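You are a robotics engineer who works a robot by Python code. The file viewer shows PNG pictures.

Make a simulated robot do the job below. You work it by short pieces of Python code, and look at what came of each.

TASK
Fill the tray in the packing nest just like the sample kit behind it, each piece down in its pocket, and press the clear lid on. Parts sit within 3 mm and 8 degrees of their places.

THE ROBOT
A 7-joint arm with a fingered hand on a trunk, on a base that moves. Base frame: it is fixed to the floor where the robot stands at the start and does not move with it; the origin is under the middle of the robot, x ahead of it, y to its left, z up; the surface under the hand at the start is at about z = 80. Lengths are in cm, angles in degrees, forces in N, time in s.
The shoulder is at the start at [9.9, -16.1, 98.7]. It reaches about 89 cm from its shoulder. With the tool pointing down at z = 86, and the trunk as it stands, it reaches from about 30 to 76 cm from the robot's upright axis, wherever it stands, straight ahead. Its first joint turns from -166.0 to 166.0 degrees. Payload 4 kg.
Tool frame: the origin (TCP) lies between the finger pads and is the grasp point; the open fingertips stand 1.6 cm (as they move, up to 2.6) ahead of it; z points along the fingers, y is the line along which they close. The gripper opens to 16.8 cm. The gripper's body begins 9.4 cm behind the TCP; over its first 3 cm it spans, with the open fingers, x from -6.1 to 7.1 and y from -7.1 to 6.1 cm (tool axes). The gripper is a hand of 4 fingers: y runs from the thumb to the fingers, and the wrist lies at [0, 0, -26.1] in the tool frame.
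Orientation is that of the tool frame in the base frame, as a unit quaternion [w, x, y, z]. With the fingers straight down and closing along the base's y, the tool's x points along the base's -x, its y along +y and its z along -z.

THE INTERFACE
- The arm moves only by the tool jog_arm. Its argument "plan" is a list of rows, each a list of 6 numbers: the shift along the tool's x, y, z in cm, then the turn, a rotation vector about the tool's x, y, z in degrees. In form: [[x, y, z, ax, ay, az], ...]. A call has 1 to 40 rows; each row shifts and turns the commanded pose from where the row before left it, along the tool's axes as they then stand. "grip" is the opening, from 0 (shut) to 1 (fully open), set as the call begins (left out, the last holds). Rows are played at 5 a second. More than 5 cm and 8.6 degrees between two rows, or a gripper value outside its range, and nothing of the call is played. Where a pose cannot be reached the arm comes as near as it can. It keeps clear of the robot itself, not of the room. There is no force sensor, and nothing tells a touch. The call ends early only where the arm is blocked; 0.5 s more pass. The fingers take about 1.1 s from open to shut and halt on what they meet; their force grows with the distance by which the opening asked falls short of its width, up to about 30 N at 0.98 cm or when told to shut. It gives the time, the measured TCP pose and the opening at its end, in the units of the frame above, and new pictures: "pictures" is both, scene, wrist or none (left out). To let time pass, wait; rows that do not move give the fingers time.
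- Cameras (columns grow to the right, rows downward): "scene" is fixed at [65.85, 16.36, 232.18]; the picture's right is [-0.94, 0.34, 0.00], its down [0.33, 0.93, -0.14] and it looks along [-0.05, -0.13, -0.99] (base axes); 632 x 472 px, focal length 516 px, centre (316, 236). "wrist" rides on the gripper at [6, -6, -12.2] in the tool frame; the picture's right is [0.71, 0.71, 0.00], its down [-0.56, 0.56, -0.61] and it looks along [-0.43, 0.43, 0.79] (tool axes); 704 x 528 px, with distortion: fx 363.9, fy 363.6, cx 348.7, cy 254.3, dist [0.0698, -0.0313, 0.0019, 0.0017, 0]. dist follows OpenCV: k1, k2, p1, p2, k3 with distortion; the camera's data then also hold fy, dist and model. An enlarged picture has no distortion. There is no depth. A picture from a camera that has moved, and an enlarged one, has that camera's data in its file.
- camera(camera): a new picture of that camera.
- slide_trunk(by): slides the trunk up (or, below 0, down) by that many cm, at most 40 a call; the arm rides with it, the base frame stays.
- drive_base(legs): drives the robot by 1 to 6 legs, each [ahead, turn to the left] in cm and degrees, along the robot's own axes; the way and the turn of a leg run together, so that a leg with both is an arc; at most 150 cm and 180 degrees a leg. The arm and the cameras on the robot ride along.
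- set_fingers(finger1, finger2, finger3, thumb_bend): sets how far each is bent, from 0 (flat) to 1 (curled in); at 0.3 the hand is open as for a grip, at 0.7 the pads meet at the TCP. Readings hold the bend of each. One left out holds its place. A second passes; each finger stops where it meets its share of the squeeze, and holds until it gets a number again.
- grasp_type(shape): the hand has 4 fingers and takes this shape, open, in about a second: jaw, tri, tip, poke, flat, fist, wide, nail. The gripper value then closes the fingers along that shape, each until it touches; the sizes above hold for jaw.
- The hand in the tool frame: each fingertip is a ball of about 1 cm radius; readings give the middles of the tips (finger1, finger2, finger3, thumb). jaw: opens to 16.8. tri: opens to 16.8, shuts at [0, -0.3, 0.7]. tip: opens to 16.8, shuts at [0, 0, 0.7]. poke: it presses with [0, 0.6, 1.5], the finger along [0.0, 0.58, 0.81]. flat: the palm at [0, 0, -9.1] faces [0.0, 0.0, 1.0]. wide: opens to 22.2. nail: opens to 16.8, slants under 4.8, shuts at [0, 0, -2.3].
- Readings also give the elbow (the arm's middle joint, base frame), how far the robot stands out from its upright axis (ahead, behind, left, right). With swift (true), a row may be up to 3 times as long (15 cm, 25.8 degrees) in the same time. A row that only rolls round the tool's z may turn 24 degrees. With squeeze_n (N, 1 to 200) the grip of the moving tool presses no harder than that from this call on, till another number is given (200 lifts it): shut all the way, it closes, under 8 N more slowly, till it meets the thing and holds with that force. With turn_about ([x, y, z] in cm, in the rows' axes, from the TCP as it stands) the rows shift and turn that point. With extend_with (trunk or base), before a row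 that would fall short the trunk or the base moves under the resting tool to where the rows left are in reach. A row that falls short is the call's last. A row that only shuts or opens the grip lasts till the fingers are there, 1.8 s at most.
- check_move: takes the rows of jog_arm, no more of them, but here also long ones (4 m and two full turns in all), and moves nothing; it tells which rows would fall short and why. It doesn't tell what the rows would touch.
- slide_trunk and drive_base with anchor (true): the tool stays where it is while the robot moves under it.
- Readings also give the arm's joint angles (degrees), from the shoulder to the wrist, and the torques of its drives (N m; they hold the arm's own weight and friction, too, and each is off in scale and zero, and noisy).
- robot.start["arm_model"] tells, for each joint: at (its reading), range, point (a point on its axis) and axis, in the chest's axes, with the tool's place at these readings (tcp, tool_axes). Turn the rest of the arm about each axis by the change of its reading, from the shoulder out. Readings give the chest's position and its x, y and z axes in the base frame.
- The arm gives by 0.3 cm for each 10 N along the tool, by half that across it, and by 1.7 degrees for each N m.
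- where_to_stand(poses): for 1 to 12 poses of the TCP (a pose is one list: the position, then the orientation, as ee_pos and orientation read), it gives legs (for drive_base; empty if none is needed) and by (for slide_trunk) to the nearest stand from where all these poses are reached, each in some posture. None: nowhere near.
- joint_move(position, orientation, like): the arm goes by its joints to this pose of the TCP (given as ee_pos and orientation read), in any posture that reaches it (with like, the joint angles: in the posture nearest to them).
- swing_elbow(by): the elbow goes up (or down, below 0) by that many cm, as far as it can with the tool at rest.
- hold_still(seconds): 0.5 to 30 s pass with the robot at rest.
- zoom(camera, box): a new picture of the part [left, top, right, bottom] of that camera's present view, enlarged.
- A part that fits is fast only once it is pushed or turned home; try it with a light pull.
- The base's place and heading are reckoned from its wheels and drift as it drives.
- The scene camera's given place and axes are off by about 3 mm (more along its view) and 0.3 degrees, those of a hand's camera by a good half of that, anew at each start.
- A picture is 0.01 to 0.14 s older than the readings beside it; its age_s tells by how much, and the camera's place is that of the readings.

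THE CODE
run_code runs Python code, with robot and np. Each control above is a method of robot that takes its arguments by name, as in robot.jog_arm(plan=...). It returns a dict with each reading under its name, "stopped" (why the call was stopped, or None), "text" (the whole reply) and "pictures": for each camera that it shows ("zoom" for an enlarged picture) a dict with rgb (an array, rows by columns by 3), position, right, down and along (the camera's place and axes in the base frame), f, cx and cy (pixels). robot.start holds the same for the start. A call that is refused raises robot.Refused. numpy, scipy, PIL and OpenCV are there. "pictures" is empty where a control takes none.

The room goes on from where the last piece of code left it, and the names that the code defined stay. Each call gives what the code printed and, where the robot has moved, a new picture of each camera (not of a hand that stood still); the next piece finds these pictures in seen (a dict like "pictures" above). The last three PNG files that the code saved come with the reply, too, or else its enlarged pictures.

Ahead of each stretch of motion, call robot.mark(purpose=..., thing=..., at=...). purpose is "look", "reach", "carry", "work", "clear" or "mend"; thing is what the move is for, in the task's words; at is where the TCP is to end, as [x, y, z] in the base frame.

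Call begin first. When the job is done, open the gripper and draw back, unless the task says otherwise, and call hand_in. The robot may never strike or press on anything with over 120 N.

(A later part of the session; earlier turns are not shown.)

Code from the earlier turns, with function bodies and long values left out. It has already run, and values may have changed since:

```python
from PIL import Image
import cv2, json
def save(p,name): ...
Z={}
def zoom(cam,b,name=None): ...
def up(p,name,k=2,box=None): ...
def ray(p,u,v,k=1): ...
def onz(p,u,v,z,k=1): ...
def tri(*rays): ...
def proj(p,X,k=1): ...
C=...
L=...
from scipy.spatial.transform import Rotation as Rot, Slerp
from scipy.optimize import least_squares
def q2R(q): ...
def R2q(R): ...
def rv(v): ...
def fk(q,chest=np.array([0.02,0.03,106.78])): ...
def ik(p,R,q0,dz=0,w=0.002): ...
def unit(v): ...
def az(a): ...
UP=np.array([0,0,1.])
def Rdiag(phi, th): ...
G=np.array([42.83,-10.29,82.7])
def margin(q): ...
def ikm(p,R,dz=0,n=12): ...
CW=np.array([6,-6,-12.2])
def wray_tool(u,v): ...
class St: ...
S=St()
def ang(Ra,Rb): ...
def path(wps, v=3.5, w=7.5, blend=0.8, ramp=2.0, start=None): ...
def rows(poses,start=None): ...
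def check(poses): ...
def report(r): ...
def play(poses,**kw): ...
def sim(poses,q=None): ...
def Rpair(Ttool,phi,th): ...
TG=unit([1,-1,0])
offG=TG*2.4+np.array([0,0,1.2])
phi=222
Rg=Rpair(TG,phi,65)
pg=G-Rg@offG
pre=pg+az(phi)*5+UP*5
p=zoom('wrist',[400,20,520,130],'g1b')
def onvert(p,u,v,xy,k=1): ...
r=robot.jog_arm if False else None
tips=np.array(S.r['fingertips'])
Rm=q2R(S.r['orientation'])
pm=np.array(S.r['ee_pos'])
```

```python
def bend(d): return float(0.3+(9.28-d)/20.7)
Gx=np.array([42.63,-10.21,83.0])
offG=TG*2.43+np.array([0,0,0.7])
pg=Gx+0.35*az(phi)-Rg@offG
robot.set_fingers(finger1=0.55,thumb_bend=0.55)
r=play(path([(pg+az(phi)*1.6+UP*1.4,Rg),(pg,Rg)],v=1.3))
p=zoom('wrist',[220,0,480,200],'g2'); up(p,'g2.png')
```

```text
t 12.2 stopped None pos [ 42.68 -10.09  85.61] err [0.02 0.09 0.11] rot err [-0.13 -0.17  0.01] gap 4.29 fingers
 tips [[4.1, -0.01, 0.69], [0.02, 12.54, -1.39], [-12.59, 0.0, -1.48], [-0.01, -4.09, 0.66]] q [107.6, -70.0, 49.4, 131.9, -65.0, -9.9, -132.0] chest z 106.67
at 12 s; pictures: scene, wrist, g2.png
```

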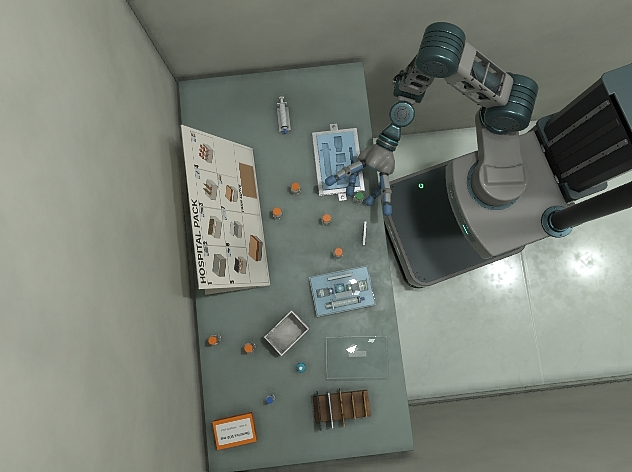

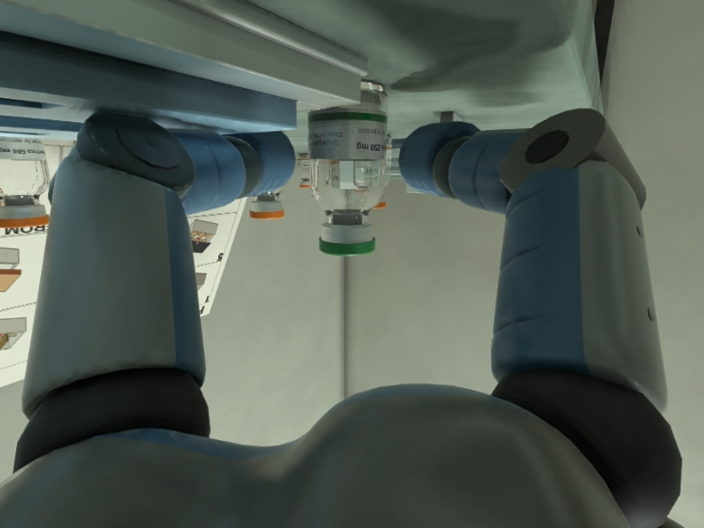

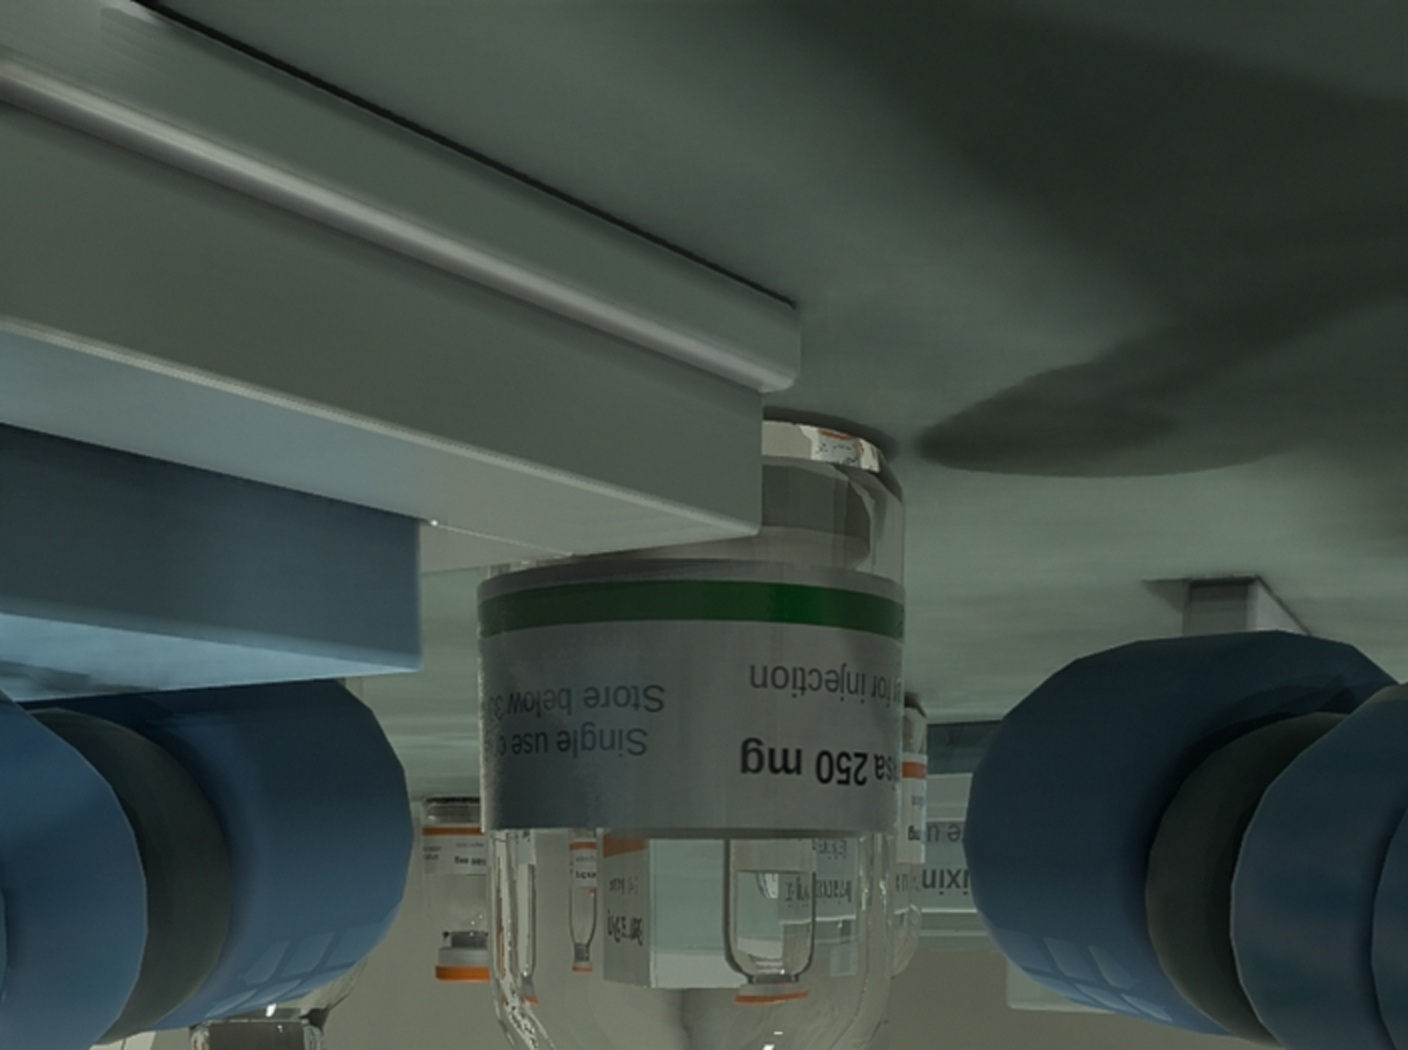

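```python
r=robot.set_fingers(finger1=0.60,thumb_bend=0.60); S.r=r; report(r); print(r['bend'])
p=zoom('wrist',[220,70,480,270],'g3'); up(p,'g3.png')
```

```text
t 13.5 stopped None pos [ 42.66 -10.1   85.59] err [-0.    0.08  0.09] rot err [-0.13 -0.17  0.01] gap 3.0 fingers
 tips [[3.28, -0.03, 0.67], [0.02, 12.54, -1.39], [-12.59, 0.0, -1.48], [-0.03, -3.21, 0.66]] q [107.7, -70.0, 49.3, 132.0, -64.9, -10.0, -132.0] chest z 106.67
[0.59, 0.05, 0.02, 0.6]
at 14 s; pictures: scene, wrist, g3.png
```

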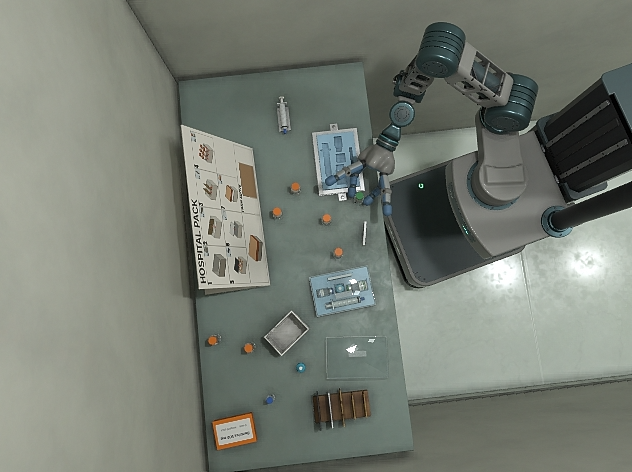

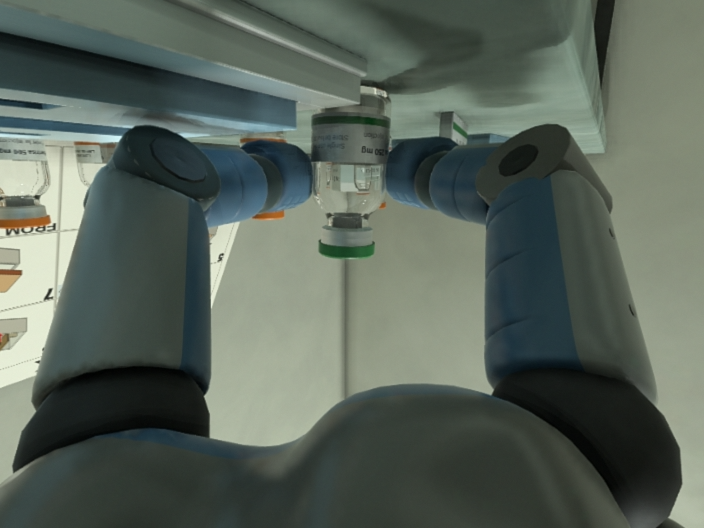

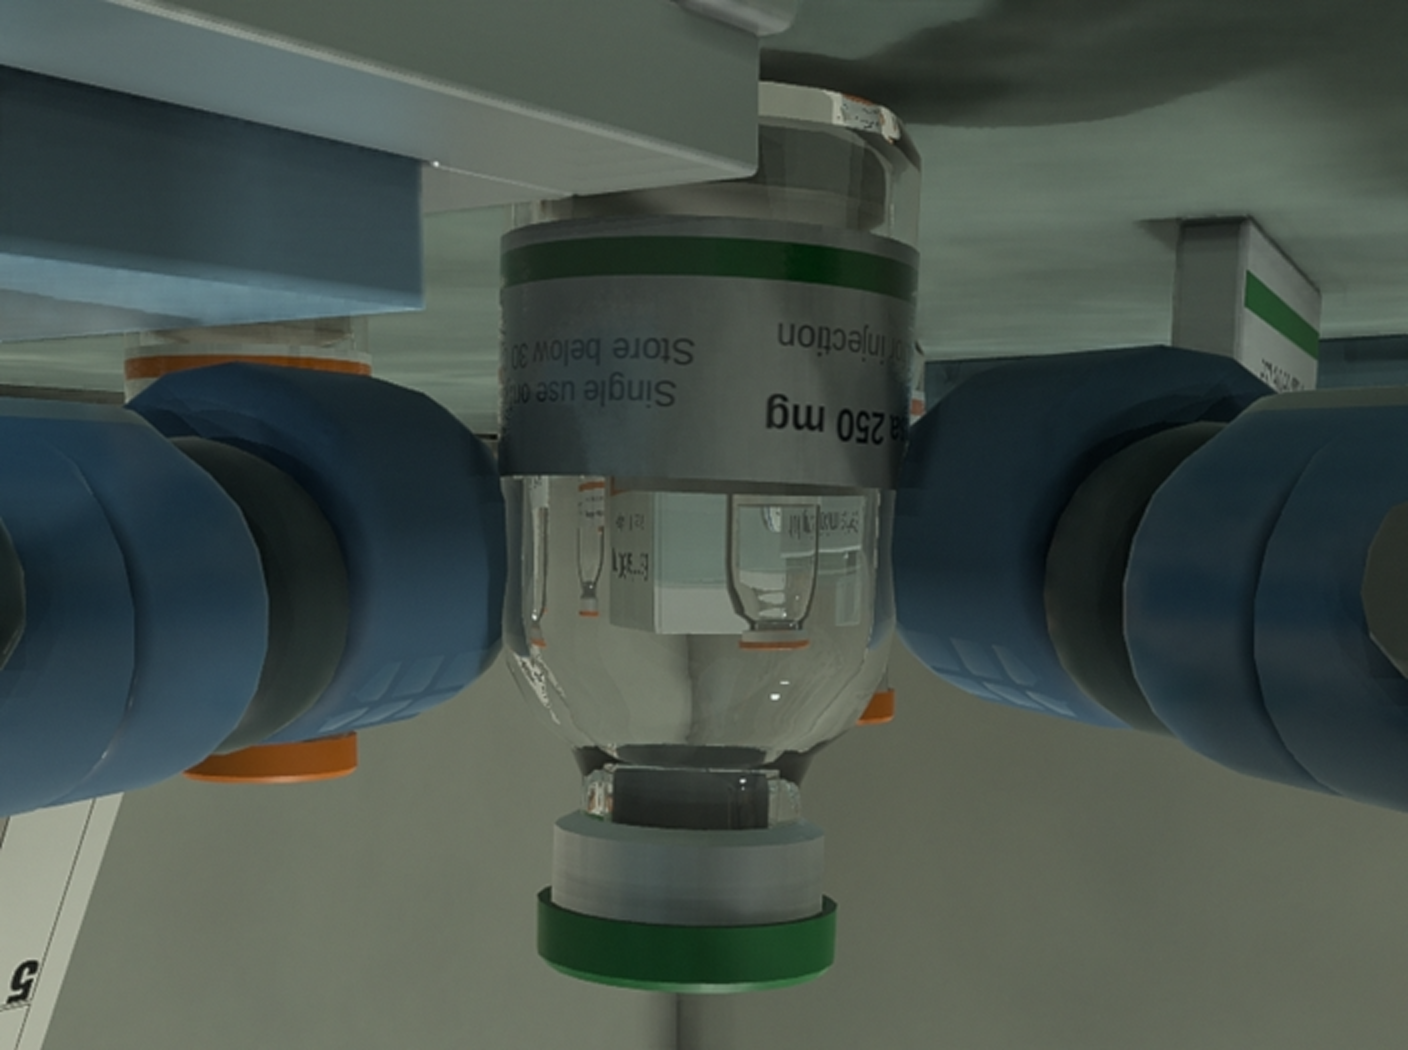

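```python
TA=76.6; U=az(TA); V=az(TA-90); TC=np.array([44.36,-23.58,81.58])
def tuv(u,v,z=0): return TC+U*u+V*v+UP*z
# obstacles: (name, centre xy, half u, half v, yaw, top)
OB={'nest':((44.4,-23.6),10.1,7.2,TA,81.0),'tray':((44.4,-23.6),8.6,5.65,TA,81.6),'o1':((59.6,-18.8),1.5,1.5,0,86),'o2':((67,-13.6),1.5,1.5,0,86),'o3':((54.0,-7.4),1.5,1.5,0,86),'o4':((54.2,2.9),1.5,1.5,0,86),
'o5':((87.1,19.7),1.5,1.5,0,86),'o6':((95.9,14.5),1.5,1.5,0,86),'leaf':((44.8,0.1),3.5,0.4,65,82.8),'sample':((56.7,13.6),8.8,5.9,171.4,84.3),'srib':((56.7,13.6),2.6,0.8,171.4,85.5),
'box':((75.7,19.5),5.4,3.6,23,87.2),'lid':((59.3,32.8),8.8,5.9,161.5,83.3),'lrib':((59.3,32.8),2.6,0.8,161.5,84.5),'rack':((68,44),7.5,6,165,88),'syr':((55.4,-42.4),5.9,1.8,TA,83),'adapter':((75.3,30.1),1.3,1.3,0,83.1),
'blue':((86.2,35.2),1.1,1.1,0,84.8),'olid':((98.5,42),5.8,4,170,83)}
DIRS=np.array([[1,0,0],[0,1,0],[-1,0,0],[0,-1,0.]])
def handpts(tips):
    o=[]
    for d,t in zip(DIRS,np.array(tips)):
        rr=t@d; pip=d*np.interp(rr,[1,4.5,6.7,9.3,12.5],[4.9,6.3,6.9,7.6,8.2])+[0,0,np.interp(rr,[1,4.5,9.3,12.5],[-4.2,-4.5,-5.1,-5.8])]; b=d*4.6+[0,0,-9.8]
        o+=[(t,1.0),((t*2+pip)/3,1.05),((t+2*pip)/3,1.1),(pip,1.45),((pip+b)/2,1.35),(b,1.3),(d*4.3+[0,0,-12.5],1.6)]
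    o+=[(np.array([0,0,z]),4.5) for z in (-13,-17,-21)]+[(np.array([0,0,-26.]),6.),(CW,1.5)]
    return np.array([x[0] for x in o]),np.array([x[1] for x in o])
def clear(poses,tips,skip=(),n=4):
    H,rad=handpts(tips); res={}
    for k,(p,R) in enumerate(poses):
        X=H@R.T+p
        ds={'table':np.where((X-TC)@V>-12.5,X[:,2]-80-rad,9)}
        for nm,(c,hu,hv,yaw,top) in OB.items():
            if nm in skip: continue
            D=X-np.r_[c,0]; a=np.abs(D@az(yaw))-hu; b=np.abs(D@az(yaw+90))-hv; z=X[:,2]-top
            ds[nm]=np.linalg.norm(np.maximum(np.c_[a,b,z],0),axis=1)-rad
        for nm,d in ds.items():
            if nm not in res or d.min()<res[nm][0]: res[nm]=(round(float(d.min()),2),k,int(d.argmin()))
    return sorted(res.items(),key=lambda x:x[1][0])[:n]
# vial in the hand (first guess)
vial_c=Rg.T@(Gx-0.27*az(phi)+UP*0.1-pg); vial_ax=Rg.T@UP
print(vial_c,vial_ax)
Rp=Rpair(TG,TA,-15)
seat=tuv(7.5-3.0,-0.33,0.45)
pp=seat+UP*3.2-Rp@vial_c
wps=[(S.p+UP*3.5,Rg,1.5),(np.array([42.8,-13,93]),Rpair(TG,200,30)),(np.array([43.5,-17,92.5]),Rpair(TG,140,0)),(pp+UP*3,Rpair(TG,TA+8,-12)),(pp,Rp,1.8)]
ps=path(wps,w=7.5)
print(len(ps),check(ps),sim(ps),clear(ps[2:],S.r['fingertips']))
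print(max(np.linalg.norm(np.array(x)[3:]) for x in rows(ps)))
```

```text
[ 1.47 -1.47  1.22] [-0.64  0.64 -0.42]
28 every row is in reach
fingertips at the last pose, as now bent (base frame): [[47.4, -19.5, 85.9], [51.2, -31.9, 85.1], [33.9, -27.9, 85.1], [43.0, -18.5, 85.9]] (array([ 74., -49.,  22., 117., -20.,  43.,  47.]), np.float64(0.0)) [('nest', (3.13, 25, 7)), ('tray', (3.21, 25, 21)), ('table', (3.92, 25, 7)), ('syr', (5.0, 25, 7))]
7.468921564200621
at 14 s; pictures: scene, wrist
```

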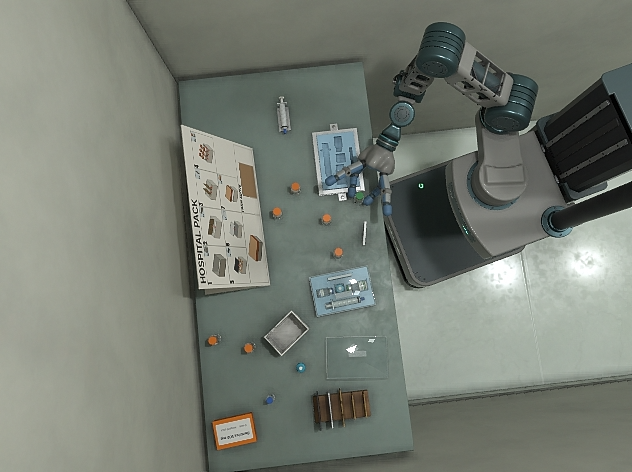

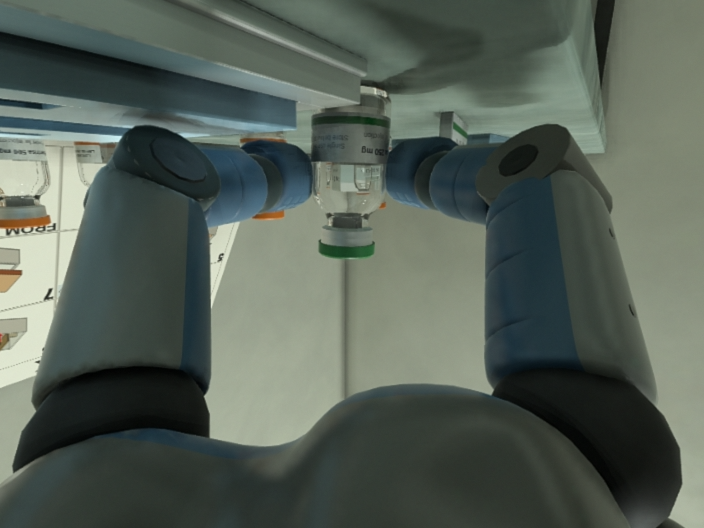

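```python
robot.mark(purpose='carry',thing='green vial',at=[float(x) for x in pp-UP*3])
r=play(path([(S.p+UP*2,Rg)],v=1.0))
p=zoom('wrist',[220,70,480,270],'g4'); up(p,'g4.png')
```

```text
t 14.6 stopped None pos [ 42.63 -10.02  87.58] err [-0.03  0.16  0.08] rot err [-0.13 -0.17  0.01] gap 2.87 fingers
 tips [[3.22, 0.01, 0.71], [0.02, 12.54, -1.39], [-12.59, 0.0, -1.48], [0.0, -2.97, 0.62]] q [107.5, -69.8, 44.2, 134.3, -64.4, -8.7, -129.3] chest z 106.67
at 15 s; pictures: scene, wrist, g4.png
```

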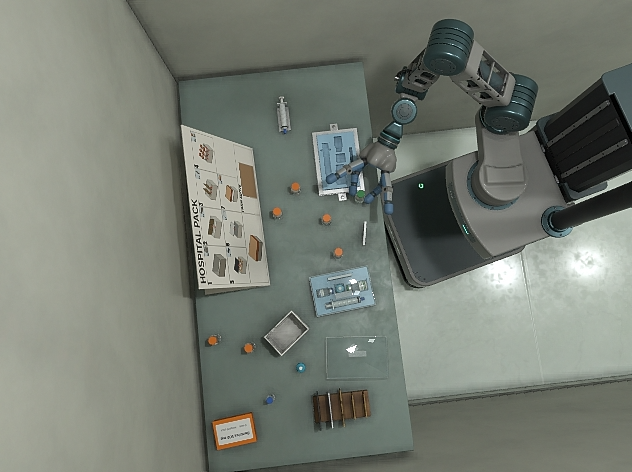

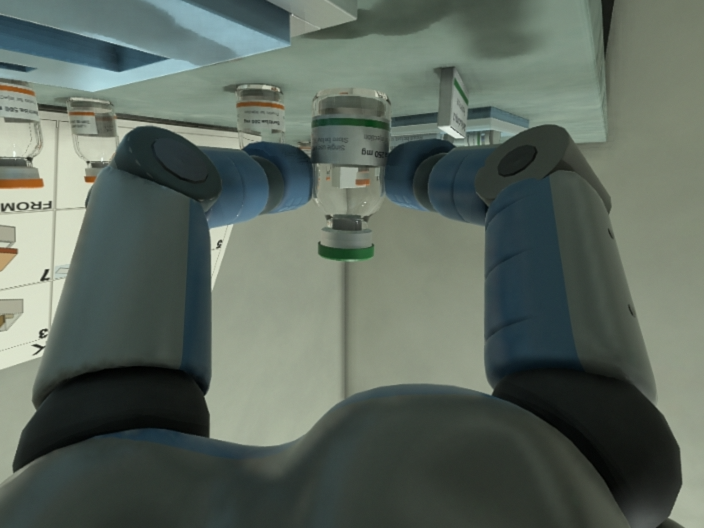

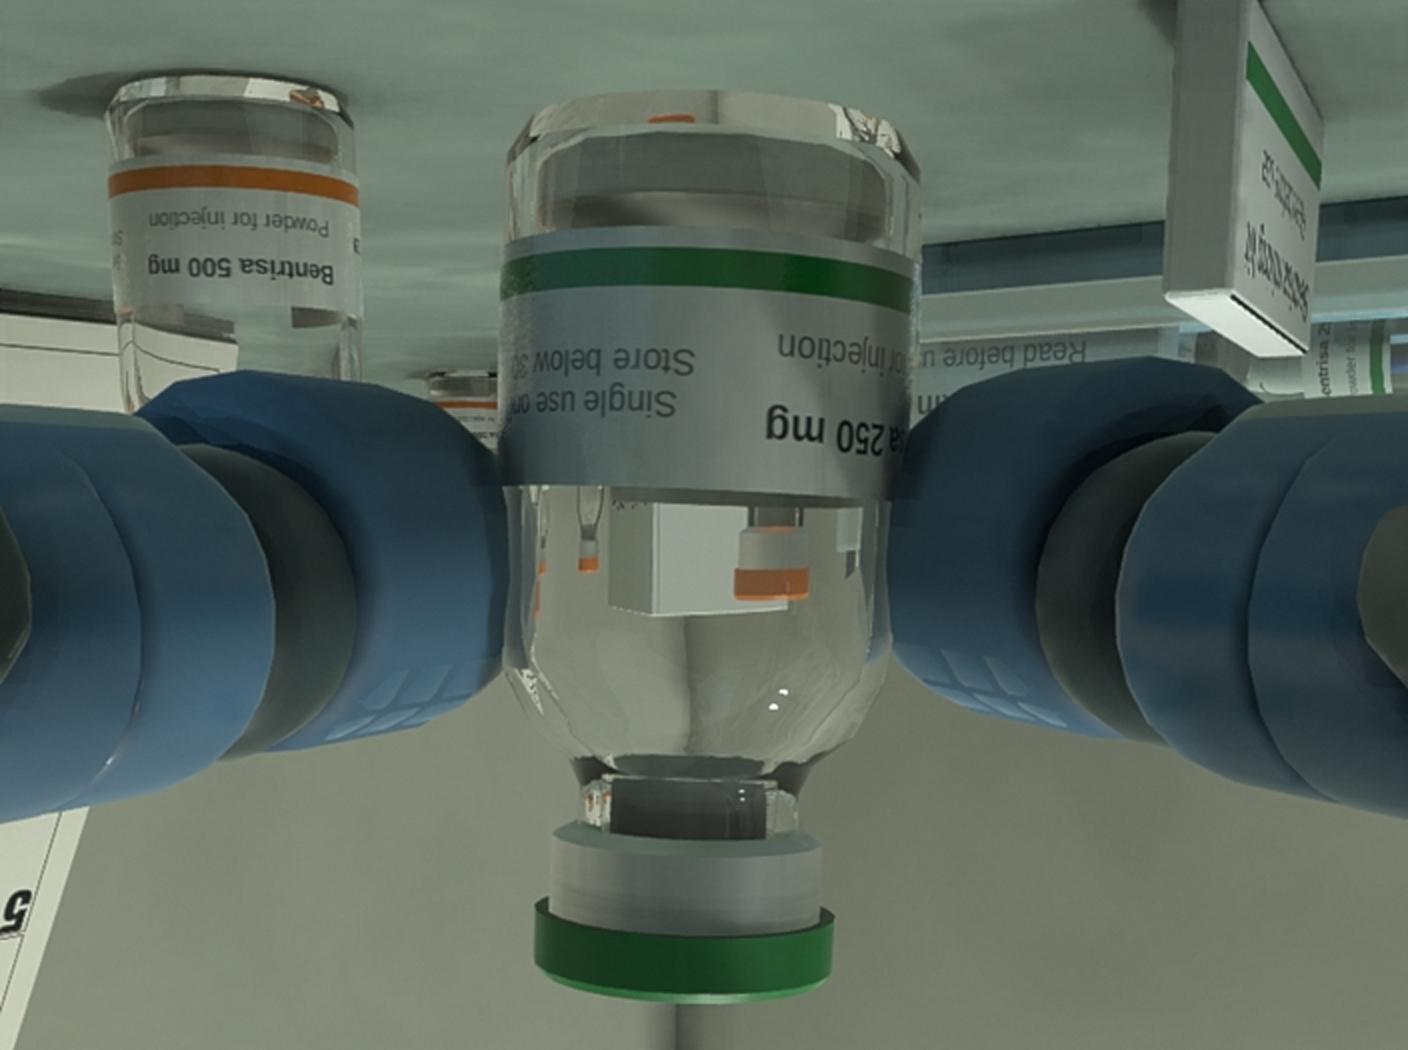

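```python
ps=path([(S.p+UP*1.5,Rg,1.5)]+wps[1:],w=7.0)
r=play(ps)
p=zoom('wrist',[210,60,490,290],'g5'); up(p,'g5.png')
p=zoom('scene',[290,122,396,202],'g5s'); up(p,'g5s.png')
```

```text
t 20.7 stopped None pos [ 44.72 -21.24  86.  ] err [0.18 0.15 0.13] rot err [ 0.19 -0.22 -0.02] gap 2.86 fingers
 tips [[3.22, 0.01, 0.71], [0.02, 12.54, -1.39], [-12.59, 0.0, -1.48], [0.0, -2.97, 0.62]] q [84.3, -62.3, 25.6, 109.3, -21.6, 45.1, 51.7] chest z 106.58
at 21 s; pictures: scene, wrist, g5.png, g5s.png
```

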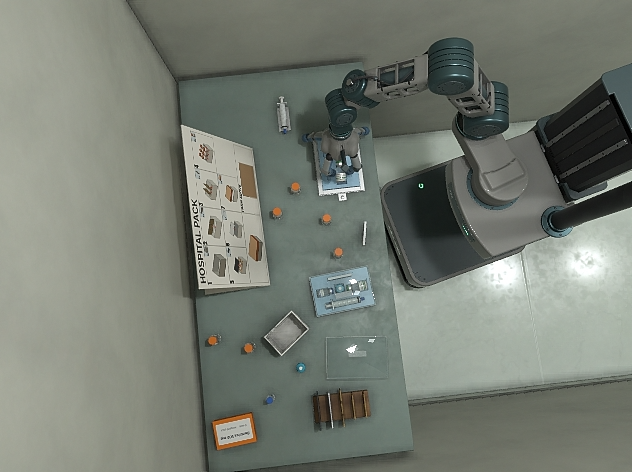

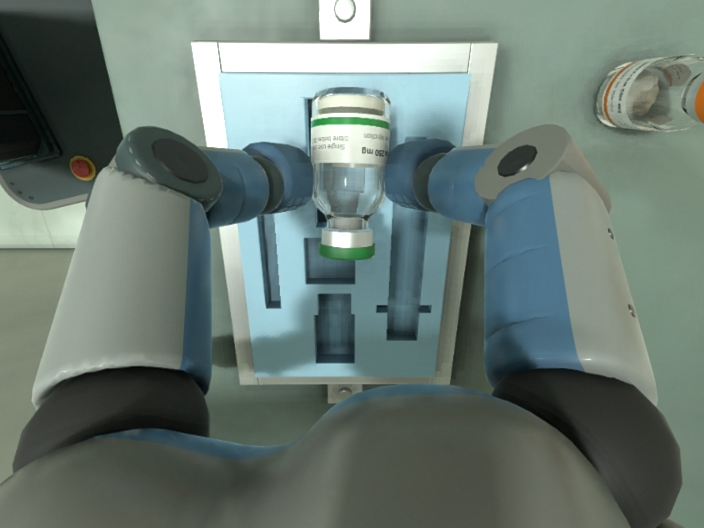

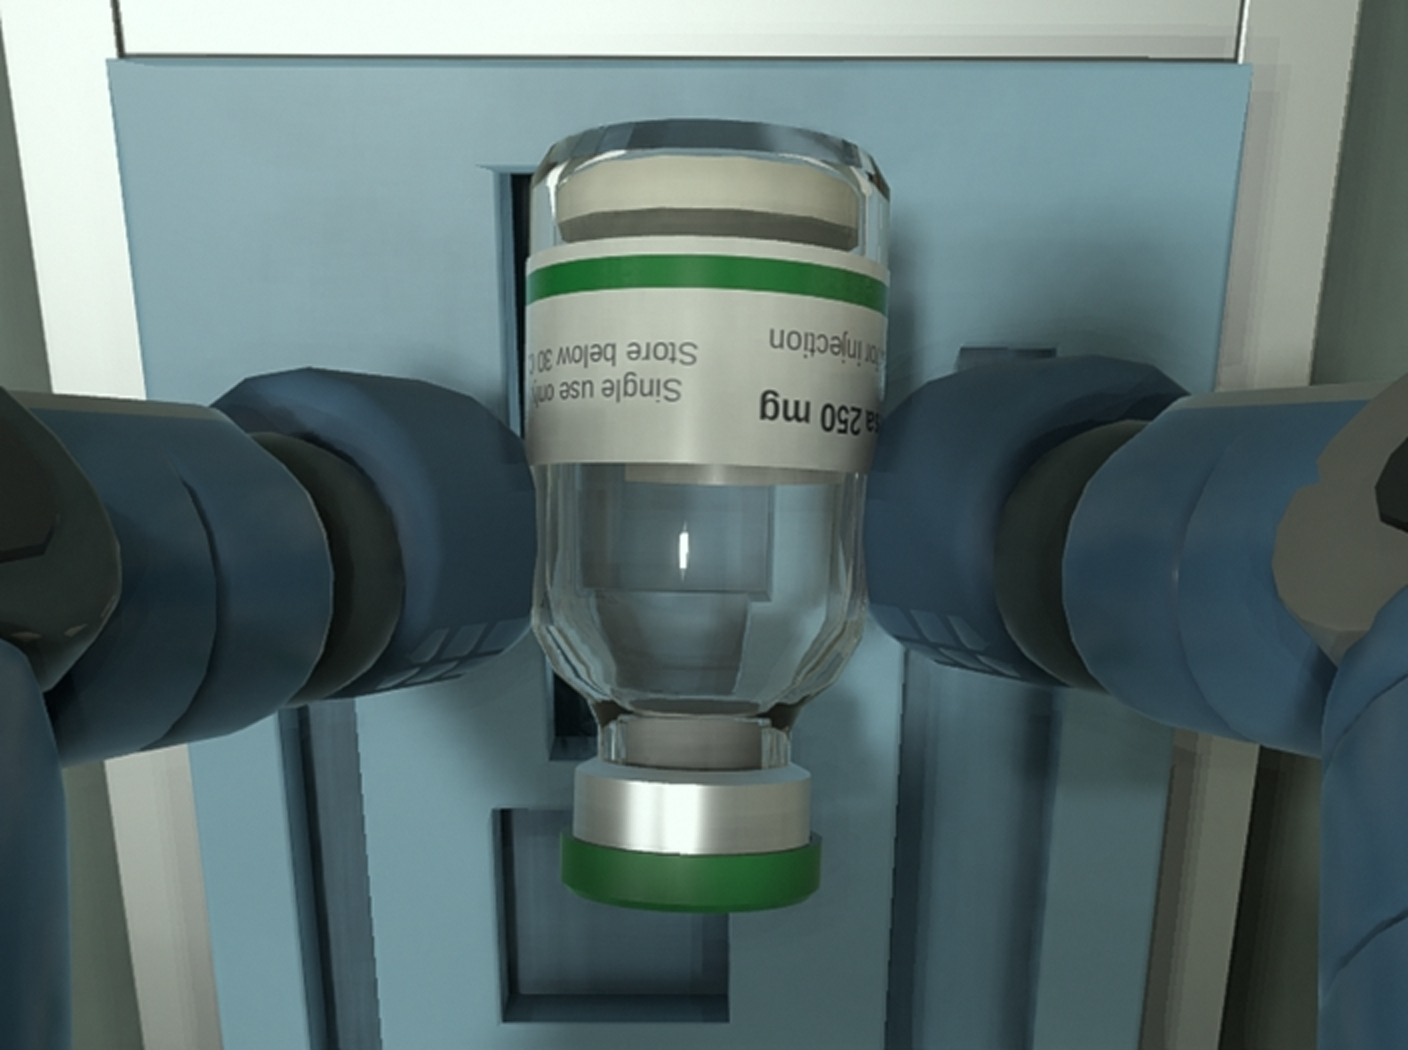

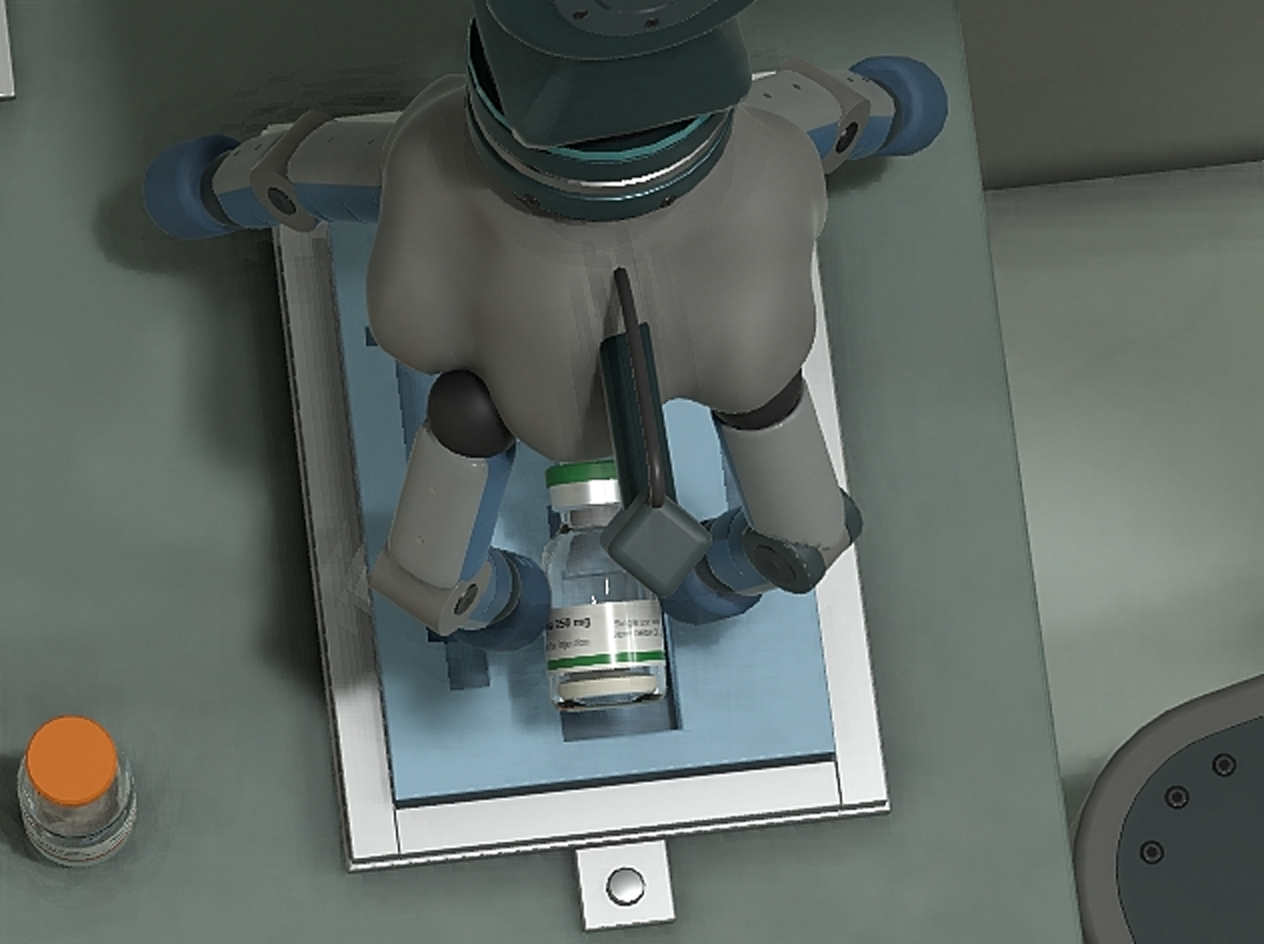

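```python
def touv(X): D=np.array(X)-TC; return np.array([D@U,D@V,D[2]])
M={}
for n,(a,b) in C.items():
    if n.startswith(('nest','tab','bolt','green')): continue
    s=touv(onz(Z['tray6'],*a,81.58,2)); w=touv(onz(Z['wtray'],*b,81.58,2)); print(n,s[:2],w[:2],(s-w)[:2])
for n,a in dict(tlt=(320,157),g_sl=(544,573),g_sr=(660,560),g_nl=(548,505),g_nr=(640,496),b_sl=(533,304),b_sr=(626,293),b_nl=(551,354),b_nr=(623,347),fl1=(365,327),fl2=(367,347),fl3=(488,313),fl4=(490,333),s5=(429,643),s6=(499,635)).items(): print(n,touv(onz(Z['tray6'],*a,81.58,2))[:2])
print('g5')
for n,a in dict(trb=(107,59),tlb=(1252,65),gr=(492,170),a2=(501,1022),a1=(729,1022),a3=(491,809),g_nr=(551,760),s4=(959,347),s3=(1057,348)).items(): print(n,touv(onz(Z['g5'],*a,81.58,2))[:2])
p=zoom('wrist',[230,230,470,400],'g5b'); up(p,'g5b.png')
```

```text
bl [-7.32  0.61] [-7.61  0.55] [0.29 0.06]
br [-7.3  -1.75] [-7.57 -1.83] [0.27 0.09]
a1 [-1.85  0.63] [-2.09  0.54] [0.24 0.09]
a2 [-1.86 -2.16] [-2.09 -2.21] [0.23 0.05]
a3 [ 0.9  -2.13] [ 0.67 -2.21] [0.23 0.07]
a4 [0.91 0.61] [0.67 0.56] [0.24 0.05]
gl [7.68 1.23] [7.49 1.2 ] [0.18 0.03]
gr [ 7.68 -1.81] [ 7.5 -1.8] [ 0.18 -0.01]
l1 [-3.42 -3.63] [-3.68 -3.75] [0.26 0.12]
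l2 [-3.43 -4.51] [-3.65 -4.57] [0.21 0.06]
l3 [ 3.81 -4.53] [ 3.59 -4.58] [0.22 0.06]
l4 [ 3.79 -3.66] [ 3.6  -3.71] [0.19 0.06]
s1 [-5.62  4.34] [-5.92  4.31] [0.3  0.03]
s2 [-5.61  2.53] [-5.9   2.49] [0.29 0.05]
s3 [6.04 3.92] [5.82 3.93] [ 0.23 -0.01]
s4 [6.05 2.93] [5.81 2.95] [ 0.24 -0.02]
trt [-8.3  -5.54] [-8.56 -5.75] [0.26 0.2 ]
trb [ 8.7  -5.56] [ 8.51 -5.69] [0.18 0.12]
tlb [8.72 5.68] [8.48 5.66] [0.24 0.03]
tlt [-8.32  5.66]
g_sl [3.25 1.22]
g_sr [ 3.24 -1.75]
g_nl [1.49 0.91]
g_nr [ 1.51 -1.44]
b_sl [-3.82  0.68]
b_sr [-3.85 -1.72]
b_nl [-2.46  0.37]
b_nr [-2.44 -1.48]
fl1 [-3.7   5.02]
fl2 [-3.16  5.03]
fl3 [-3.72  1.85]
fl4 [-3.18  1.86]
s5 [4.74 4.34]
s6 [4.73 2.55]
g5
trb [ 8.6  -6.08]
tlb [8.56 5.2 ]
gr [ 7.6  -2.34]
a2 [-2.02 -2.67]
a1 [-2.02  0.13]
a3 [ 0.76 -2.67]
g_nr [ 1.36 -1.95]
s4 [5.9  2.47]
s3 [5.89 3.5 ]
at 21 s; pictures: g5b.png
```

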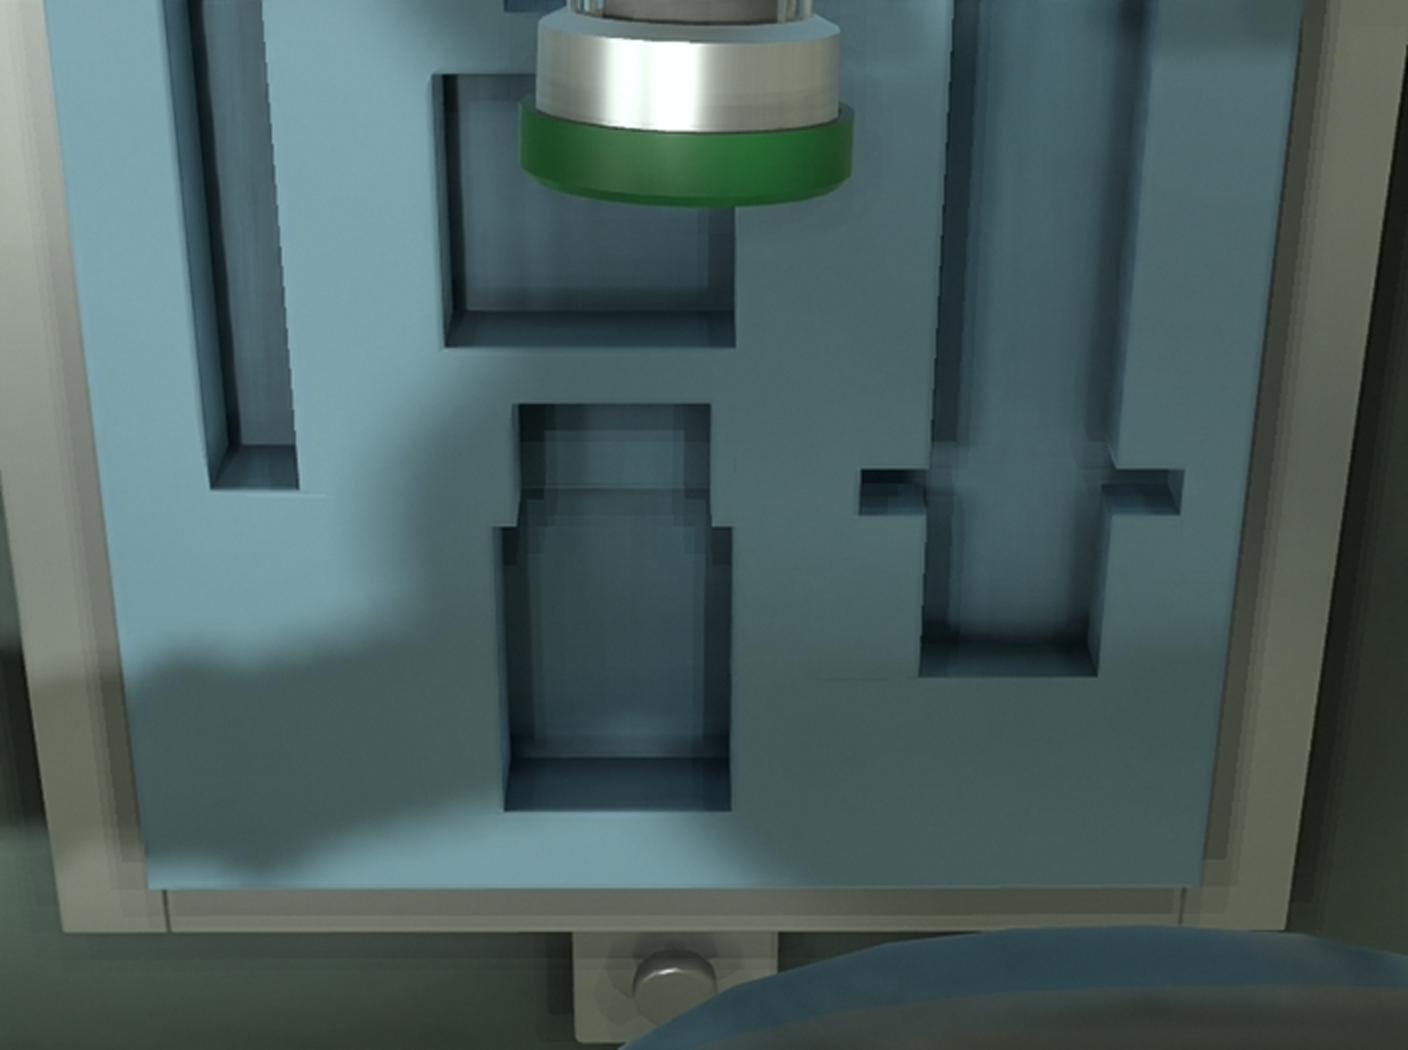

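```python
TM=dict(trb=(8.51,-5.62),tlb=(8.51,5.62),trt=(-8.51,-5.62),tlt=(-8.51,5.62),gl=(7.48,1.17),gr=(7.48,-1.87),g_nl=(1.30,0.85),g_nr=(1.30,-1.52),g_sl=(3.05,1.17),g_sr=(3.05,-1.87),
a1=(-2.07,0.57),a2=(-2.07,-2.21),a3=(0.70,-2.21),a4=(0.70,0.57),bl=(-7.51,0.58),br=(-7.51,-1.80),b_sl=(-4.03,0.58),b_sr=(-4.03,-1.80),b_nl=(-2.65,0.33),b_nr=(-2.65,-1.55),
l1=(-3.61,-3.70),l2=(-3.61,-4.58),l3=(3.61,-4.58),l4=(3.61,-3.70),s1=(-5.82,4.28),s2=(-5.82,2.48),s3=(5.84,3.88),s4=(5.84,2.88),s5=(4.54,4.28),s6=(4.54,2.48),fl1=(-3.91,4.97),fl2=(-3.38,4.97),fl3=(-3.91,1.79),fl4=(-3.38,1.79))
def fit_tray(obs,full=False,verbose=True,model=None,x0=None):
    model=model or TM
    def pose(x): 
        Rm=np.c_[az(x[3]),az(x[3]-90),UP]
        if full: Rm=rv([x[4],x[5],0])@Rm
        return x[:3],Rm
    def f(x):
        c,Rm=pose(x); o=[]
        for pic,d in obs:
            for n,uv in d.items(): o+=list(proj(Z[pic],c+Rm@np.r_[model[n],0][:3],2)-uv)
        return np.array(o)
    x0=list(x0 if x0 is not None else np.r_[TC,TA])
    s=least_squares(f,np.r_[x0,[0,0] if full else []])
    if verbose: print('fit',s.x,'rms',np.sqrt(np.mean(s.fun**2)).round(2),'max',np.abs(s.fun).max().round(1))
    return s.x,s.fun
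obs5=[('g5',dict(trb=(107,59),tlb=(1252,65),gr=(492,170),a2=(501,1022),a1=(729,1022),a3=(491,809),g_nr=(551,760),s4=(959,347),s3=(1057,348))),
('g5b',dict(a3=(432,74),a2=(443,348),a1=(735,348),b_nr=(513,404),b_nl=(711,404),b_sr=(496,526),b_sl=(734,527),br=(504,811),bl=(731,811),l2=(209,489),l1=(299,489),s2=(919,676),s1=(1098,677),fl4=(860,469),fl3=(859,514),fl2=(1185,469),fl1=(1181,514),trt=(149,888),tlt=(1199,886)))]
x5,res=fit_tray(obs5); print(res.reshape(-1,2).round(0).tolist()); fit_tray(obs5,True)
obs0=[('wtray',{n:b for n,(a,b) in C.items() if n in TM and n not in('trt','trb')})]
fit_tray(obs0); fit_tray(obs0,True)
for n,a in dict(lab_lo=(655,20),lab_hi=(655,272),cap_lo=(650,745),cap_hi=(650,800),al_lo=(650,657)).items():
    o,d=ray(Z['g1'],*a,2); rr=1.485 if 'lab' in n else (1.135 if 'cap' in n else 1.04)
    print(n,onvert(Z['g1'],*a,np.array([42.68,-10.25])-rr*unit(d[:2]),2)[2]-80)
```

```text
fit [ 43.95 -23.4   81.69  76.51] rms 1.45 max 3.8
[[-1.0, -1.0], [3.0, -3.0], [3.0, 4.0], [1.0, 1.0], [0.0, 2.0], [0.0, 1.0], [-2.0, 1.0], [-0.0, -1.0], [-2.0, -1.0], [-1.0, 1.0], [1.0, 1.0], [1.0, 1.0], [2.0, -2.0], [-1.0, -1.0], [-2.0, -0.0], [1.0, -1.0], [1.0, -1.0], [1.0, -1.0], [-0.0, -1.0], [-0.0, -0.0], [0.0, 1.0], [-3.0, -0.0], [-1.0, -0.0], [-2.0, 1.0], [-1.0, -0.0], [-1.0, 2.0], [1.0, -2.0], [3.0, 0.0]]
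fit [ 43.95 -23.4   81.68  76.49  -0.11   0.21] rms 1.38 max 3.7
fit [ 44.26 -23.63  81.8   76.37] rms 0.85 max 2.1
fit [ 44.26 -23.63  81.81  76.34  -0.08   0.1 ] rms 0.85 max 2.1
lab_lo 0.9293374030044959
lab_hi 2.481740664821217
cap_lo 5.543102997496177
cap_hi 5.929019391830153
al_lo 4.918351425317908
at 21 s; pictures: none, as the robot has not moved
```

```python
def basis(a):
    e1=unit(np.cross(a,[0.3,0.5,0.81] if abs(a[2])<0.9 else [1,0,0])); return e1,np.cross(a,e1)
def circ(b,a,h,r,n=180):
    e1,e2=basis(a); t=np.linspace(0,2*np.pi,n+1); return b+a*h+r*(np.outer(np.cos(t),e1)+np.outer(np.sin(t),e2))
def projs(p,X,k=2):
    d=np.array(X)-p['position']; z=d@p['along']
    return np.c_[(p['cx']+p['f']*(d@p['right'])/z)*k,(p['cy']+p['f']*(d@p['down'])/z)*k]
def dpoly(P,uv):
    A=P[:-1]; Bv=P[1:]-A; t=np.clip(((uv-A)*Bv).sum(1)/((Bv*Bv).sum(1)+1e-9),0,1); return np.linalg.norm(A+Bv*t[:,None]-uv,axis=1).min()
def fit_cyl(pic,b0,a0,circles,sils):
    p=Z[pic]; e1,e2=basis(a0)
    def pose(x): return b0+x[:3],unit(a0+e1*x[3]+e2*x[4])
    def f(x):
        b,a=pose(x); o=[]
        for h,r,pts in circles:
            X=circ(b,a,h,r); vis=((X-(b+a*h))*(p['position']-X)).sum(1)>-0.25*r*np.linalg.norm(p['position']-b)
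            P=projs(p,X); 
            i=np.argmin(vis); P=np.roll(P[:-1],-i,0)[np.roll(vis[:-1],-i)]
            o+=[dpoly(P,np.array(q,float)) for q in pts]
        for r,pts in sils:
            for q in pts:
                oo,d=ray(p,*q,2); n=unit(np.cross(d,a)); o.append((abs((b-oo)@n)-r)*2*p['f']/np.linalg.norm(b-oo))
        return np.array(o)
    s=least_squares(f,np.zeros(5),diff_step=None,x_scale=[1,1,1,.2,.2]); print('res',s.fun.round(1)); return pose(s.x)
a0=S.R@vial_ax; b0=S.p+S.R@vial_c-3*a0
b,a=fit_cyl('g5',b0,a0,[(0.93,1.485,[(600,243),(705,238),(820,248)]),(2.48,1.485,[(580,463),(700,466),(820,469)]),(5.54,1.135,[(600,846),(690,853),(780,848)])],[(1.485,[(526,280),(527,400),(889,280),(882,400)]),(1.135,[(561,860),(821,860)])])
def trayframe(x):
    global TC,TA,U,V
    TC=np.array(x[:3]); TA=x[3]; U=az(TA); V=az(TA-90)
trayframe(x5)
print('bottom',touv(b),'top',touv(b+5.95*a),'elev',np.degrees(np.arcsin(a[2])),'yaw',np.degrees(np.arctan2(a@V,-a@U)))
pm=np.array(S.r['ee_pos']); Rm=q2R(S.r['orientation'])
print('tips',[touv(pm+Rm@np.array(t)) for t in S.r['fingertips']])
print('cam in tool',Rm.T@(Z['g5']['position']-pm))
def overlay(pic,polys,name='ov.png',k=2):
    im=cv2.resize(np.asarray(Z[pic]['rgb']).astype(np.uint8),None,fx=k,fy=k,interpolation=cv2.INTER_CUBIC)
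    for X in polys: cv2.polylines(im,[np.round((projs(Z[pic],X,k)-0.5)*8).astype(np.int32)],False,(255,0,0),1,cv2.LINE_AA,3)
    Image.fromarray(im).save(name)
overlay('g5',[circ(b,a,h,r) for h,r in [(0,1.3),(0.2,1.475),(0.93,1.485),(2.48,1.485),(5.54,1.135),(5.9,1.135)]])
```

```text
res [ 0.8  4.3  2.6  3.   3.2  2.2  2.1  0.8  1.5 -2.4 -3.8 -2.1 -2.9  0.6 -0.2]
bottom [7.67 0.26 3.63] top [1.8  0.11 4.6 ] elev 9.37232020249052 yaw -1.4937102609827186
tips [array([4.66, 2.52, 4.22]), array([-6.62,  9.14,  3.35]), array([-6.71, -8.65,  3.37]), array([ 4.47, -1.86,  4.25])]
cam in tool [  6.03  -6.12 -12.13]
at 21 s; pictures: ov.png
```

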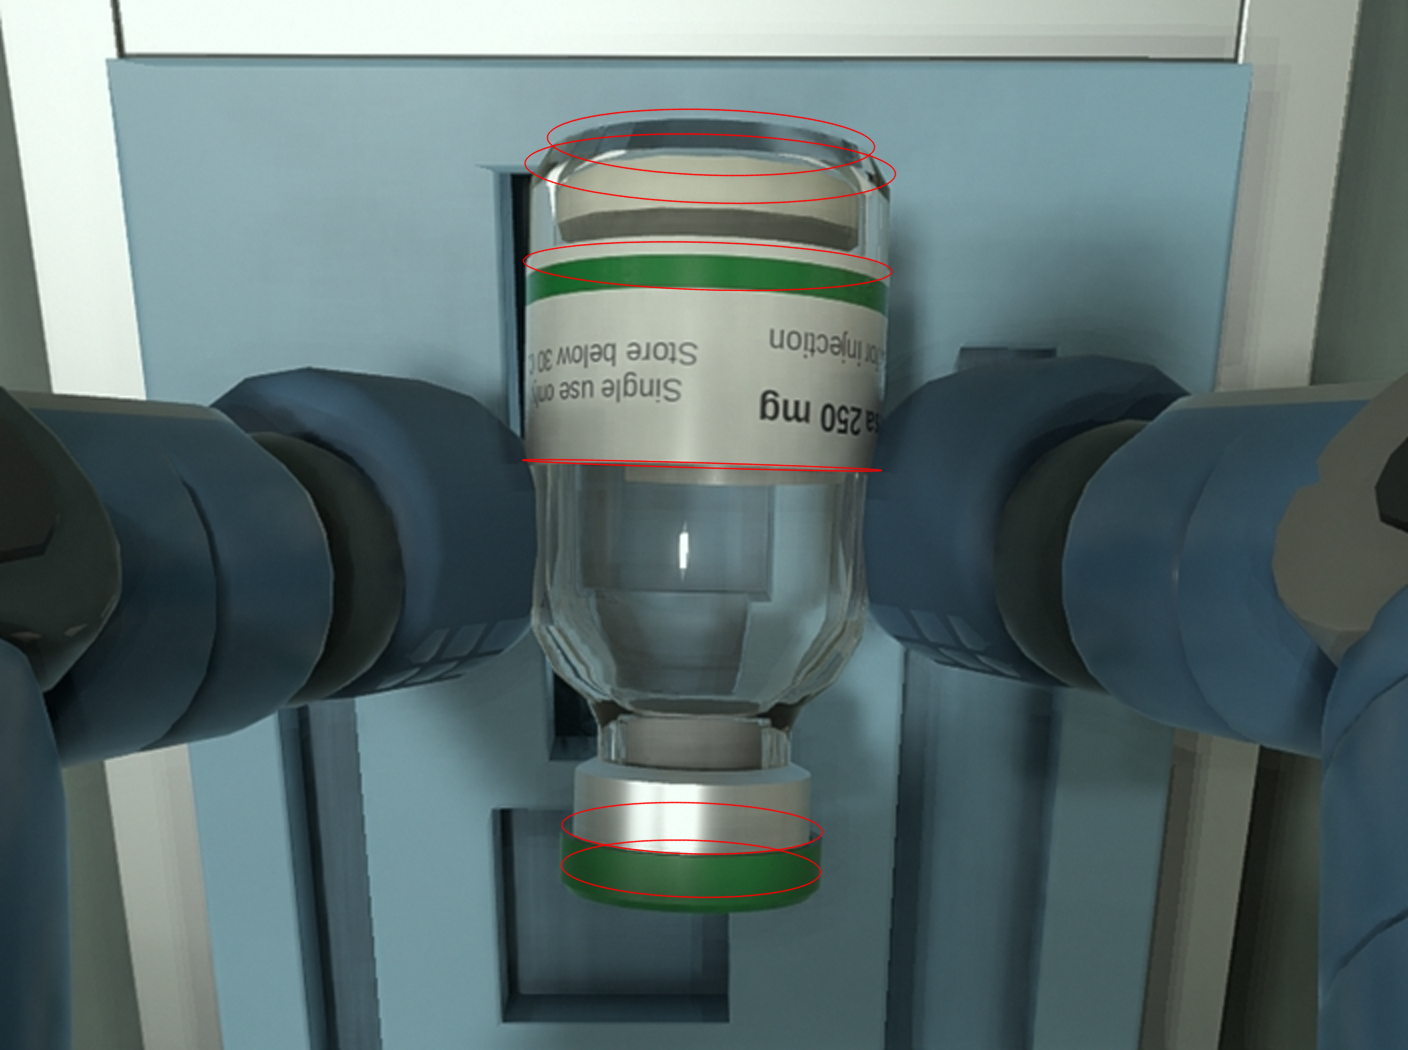

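```python
def apply(Rw,pivot,target,base=None):
    # new commanded pose: rotate by Rw about world point pivot and bring pivot to target
    p,R=base or (S.p,S.R); return target+Rw@(p-pivot),Rw@R
def align(a,t):
    ax=np.cross(a,t); s=np.linalg.norm(ax); return Rot.from_rotvec(ax/s*np.arctan2(s,a@t)).as_matrix() if s>1e-9 else np.eye(3)
e=np.radians(7.0); at=-U*np.cos(e)+UP*np.sin(e)
bb=b+0.08*a
p1,R1=apply(align(a,at),bb,tuv(7.45,-0.35,1.75))
print(p1-S.p,clear([(p1-UP*1.15,R1)],S.r['fingertips']))
r=play(path([(p1,R1)],v=0.9))
p=zoom('wrist',[210,60,490,290],'g6'); up(p,'g6.png')
p=zoom('wrist',[230,230,470,400],'g6b'); up(p,'g6b.png')
```

```text
[-0.49 -0.05 -2.12] [('tray', (-0.01, 0, 0)), ('nest', (0.09, 0, 7)), ('table', (0.26, 0, 7)), ('syr', (4.95, 0, 7))]
t 22.0 stopped None pos [ 44.15 -21.36  83.88] err [0.1  0.08 0.13] rot err [-0.14 -0.04 -0.14] gap 2.86 fingers
 tips [[3.22, 0.01, 0.71], [0.02, 12.54, -1.39], [-12.59, 0.0, -1.48], [0.0, -2.97, 0.62]] q [84.9, -61.0, 29.4, 109.8, -23.1, 42.2, 48.4] chest z 106.58
at 22 s; pictures: scene, wrist, g6.png, g6b.png
```

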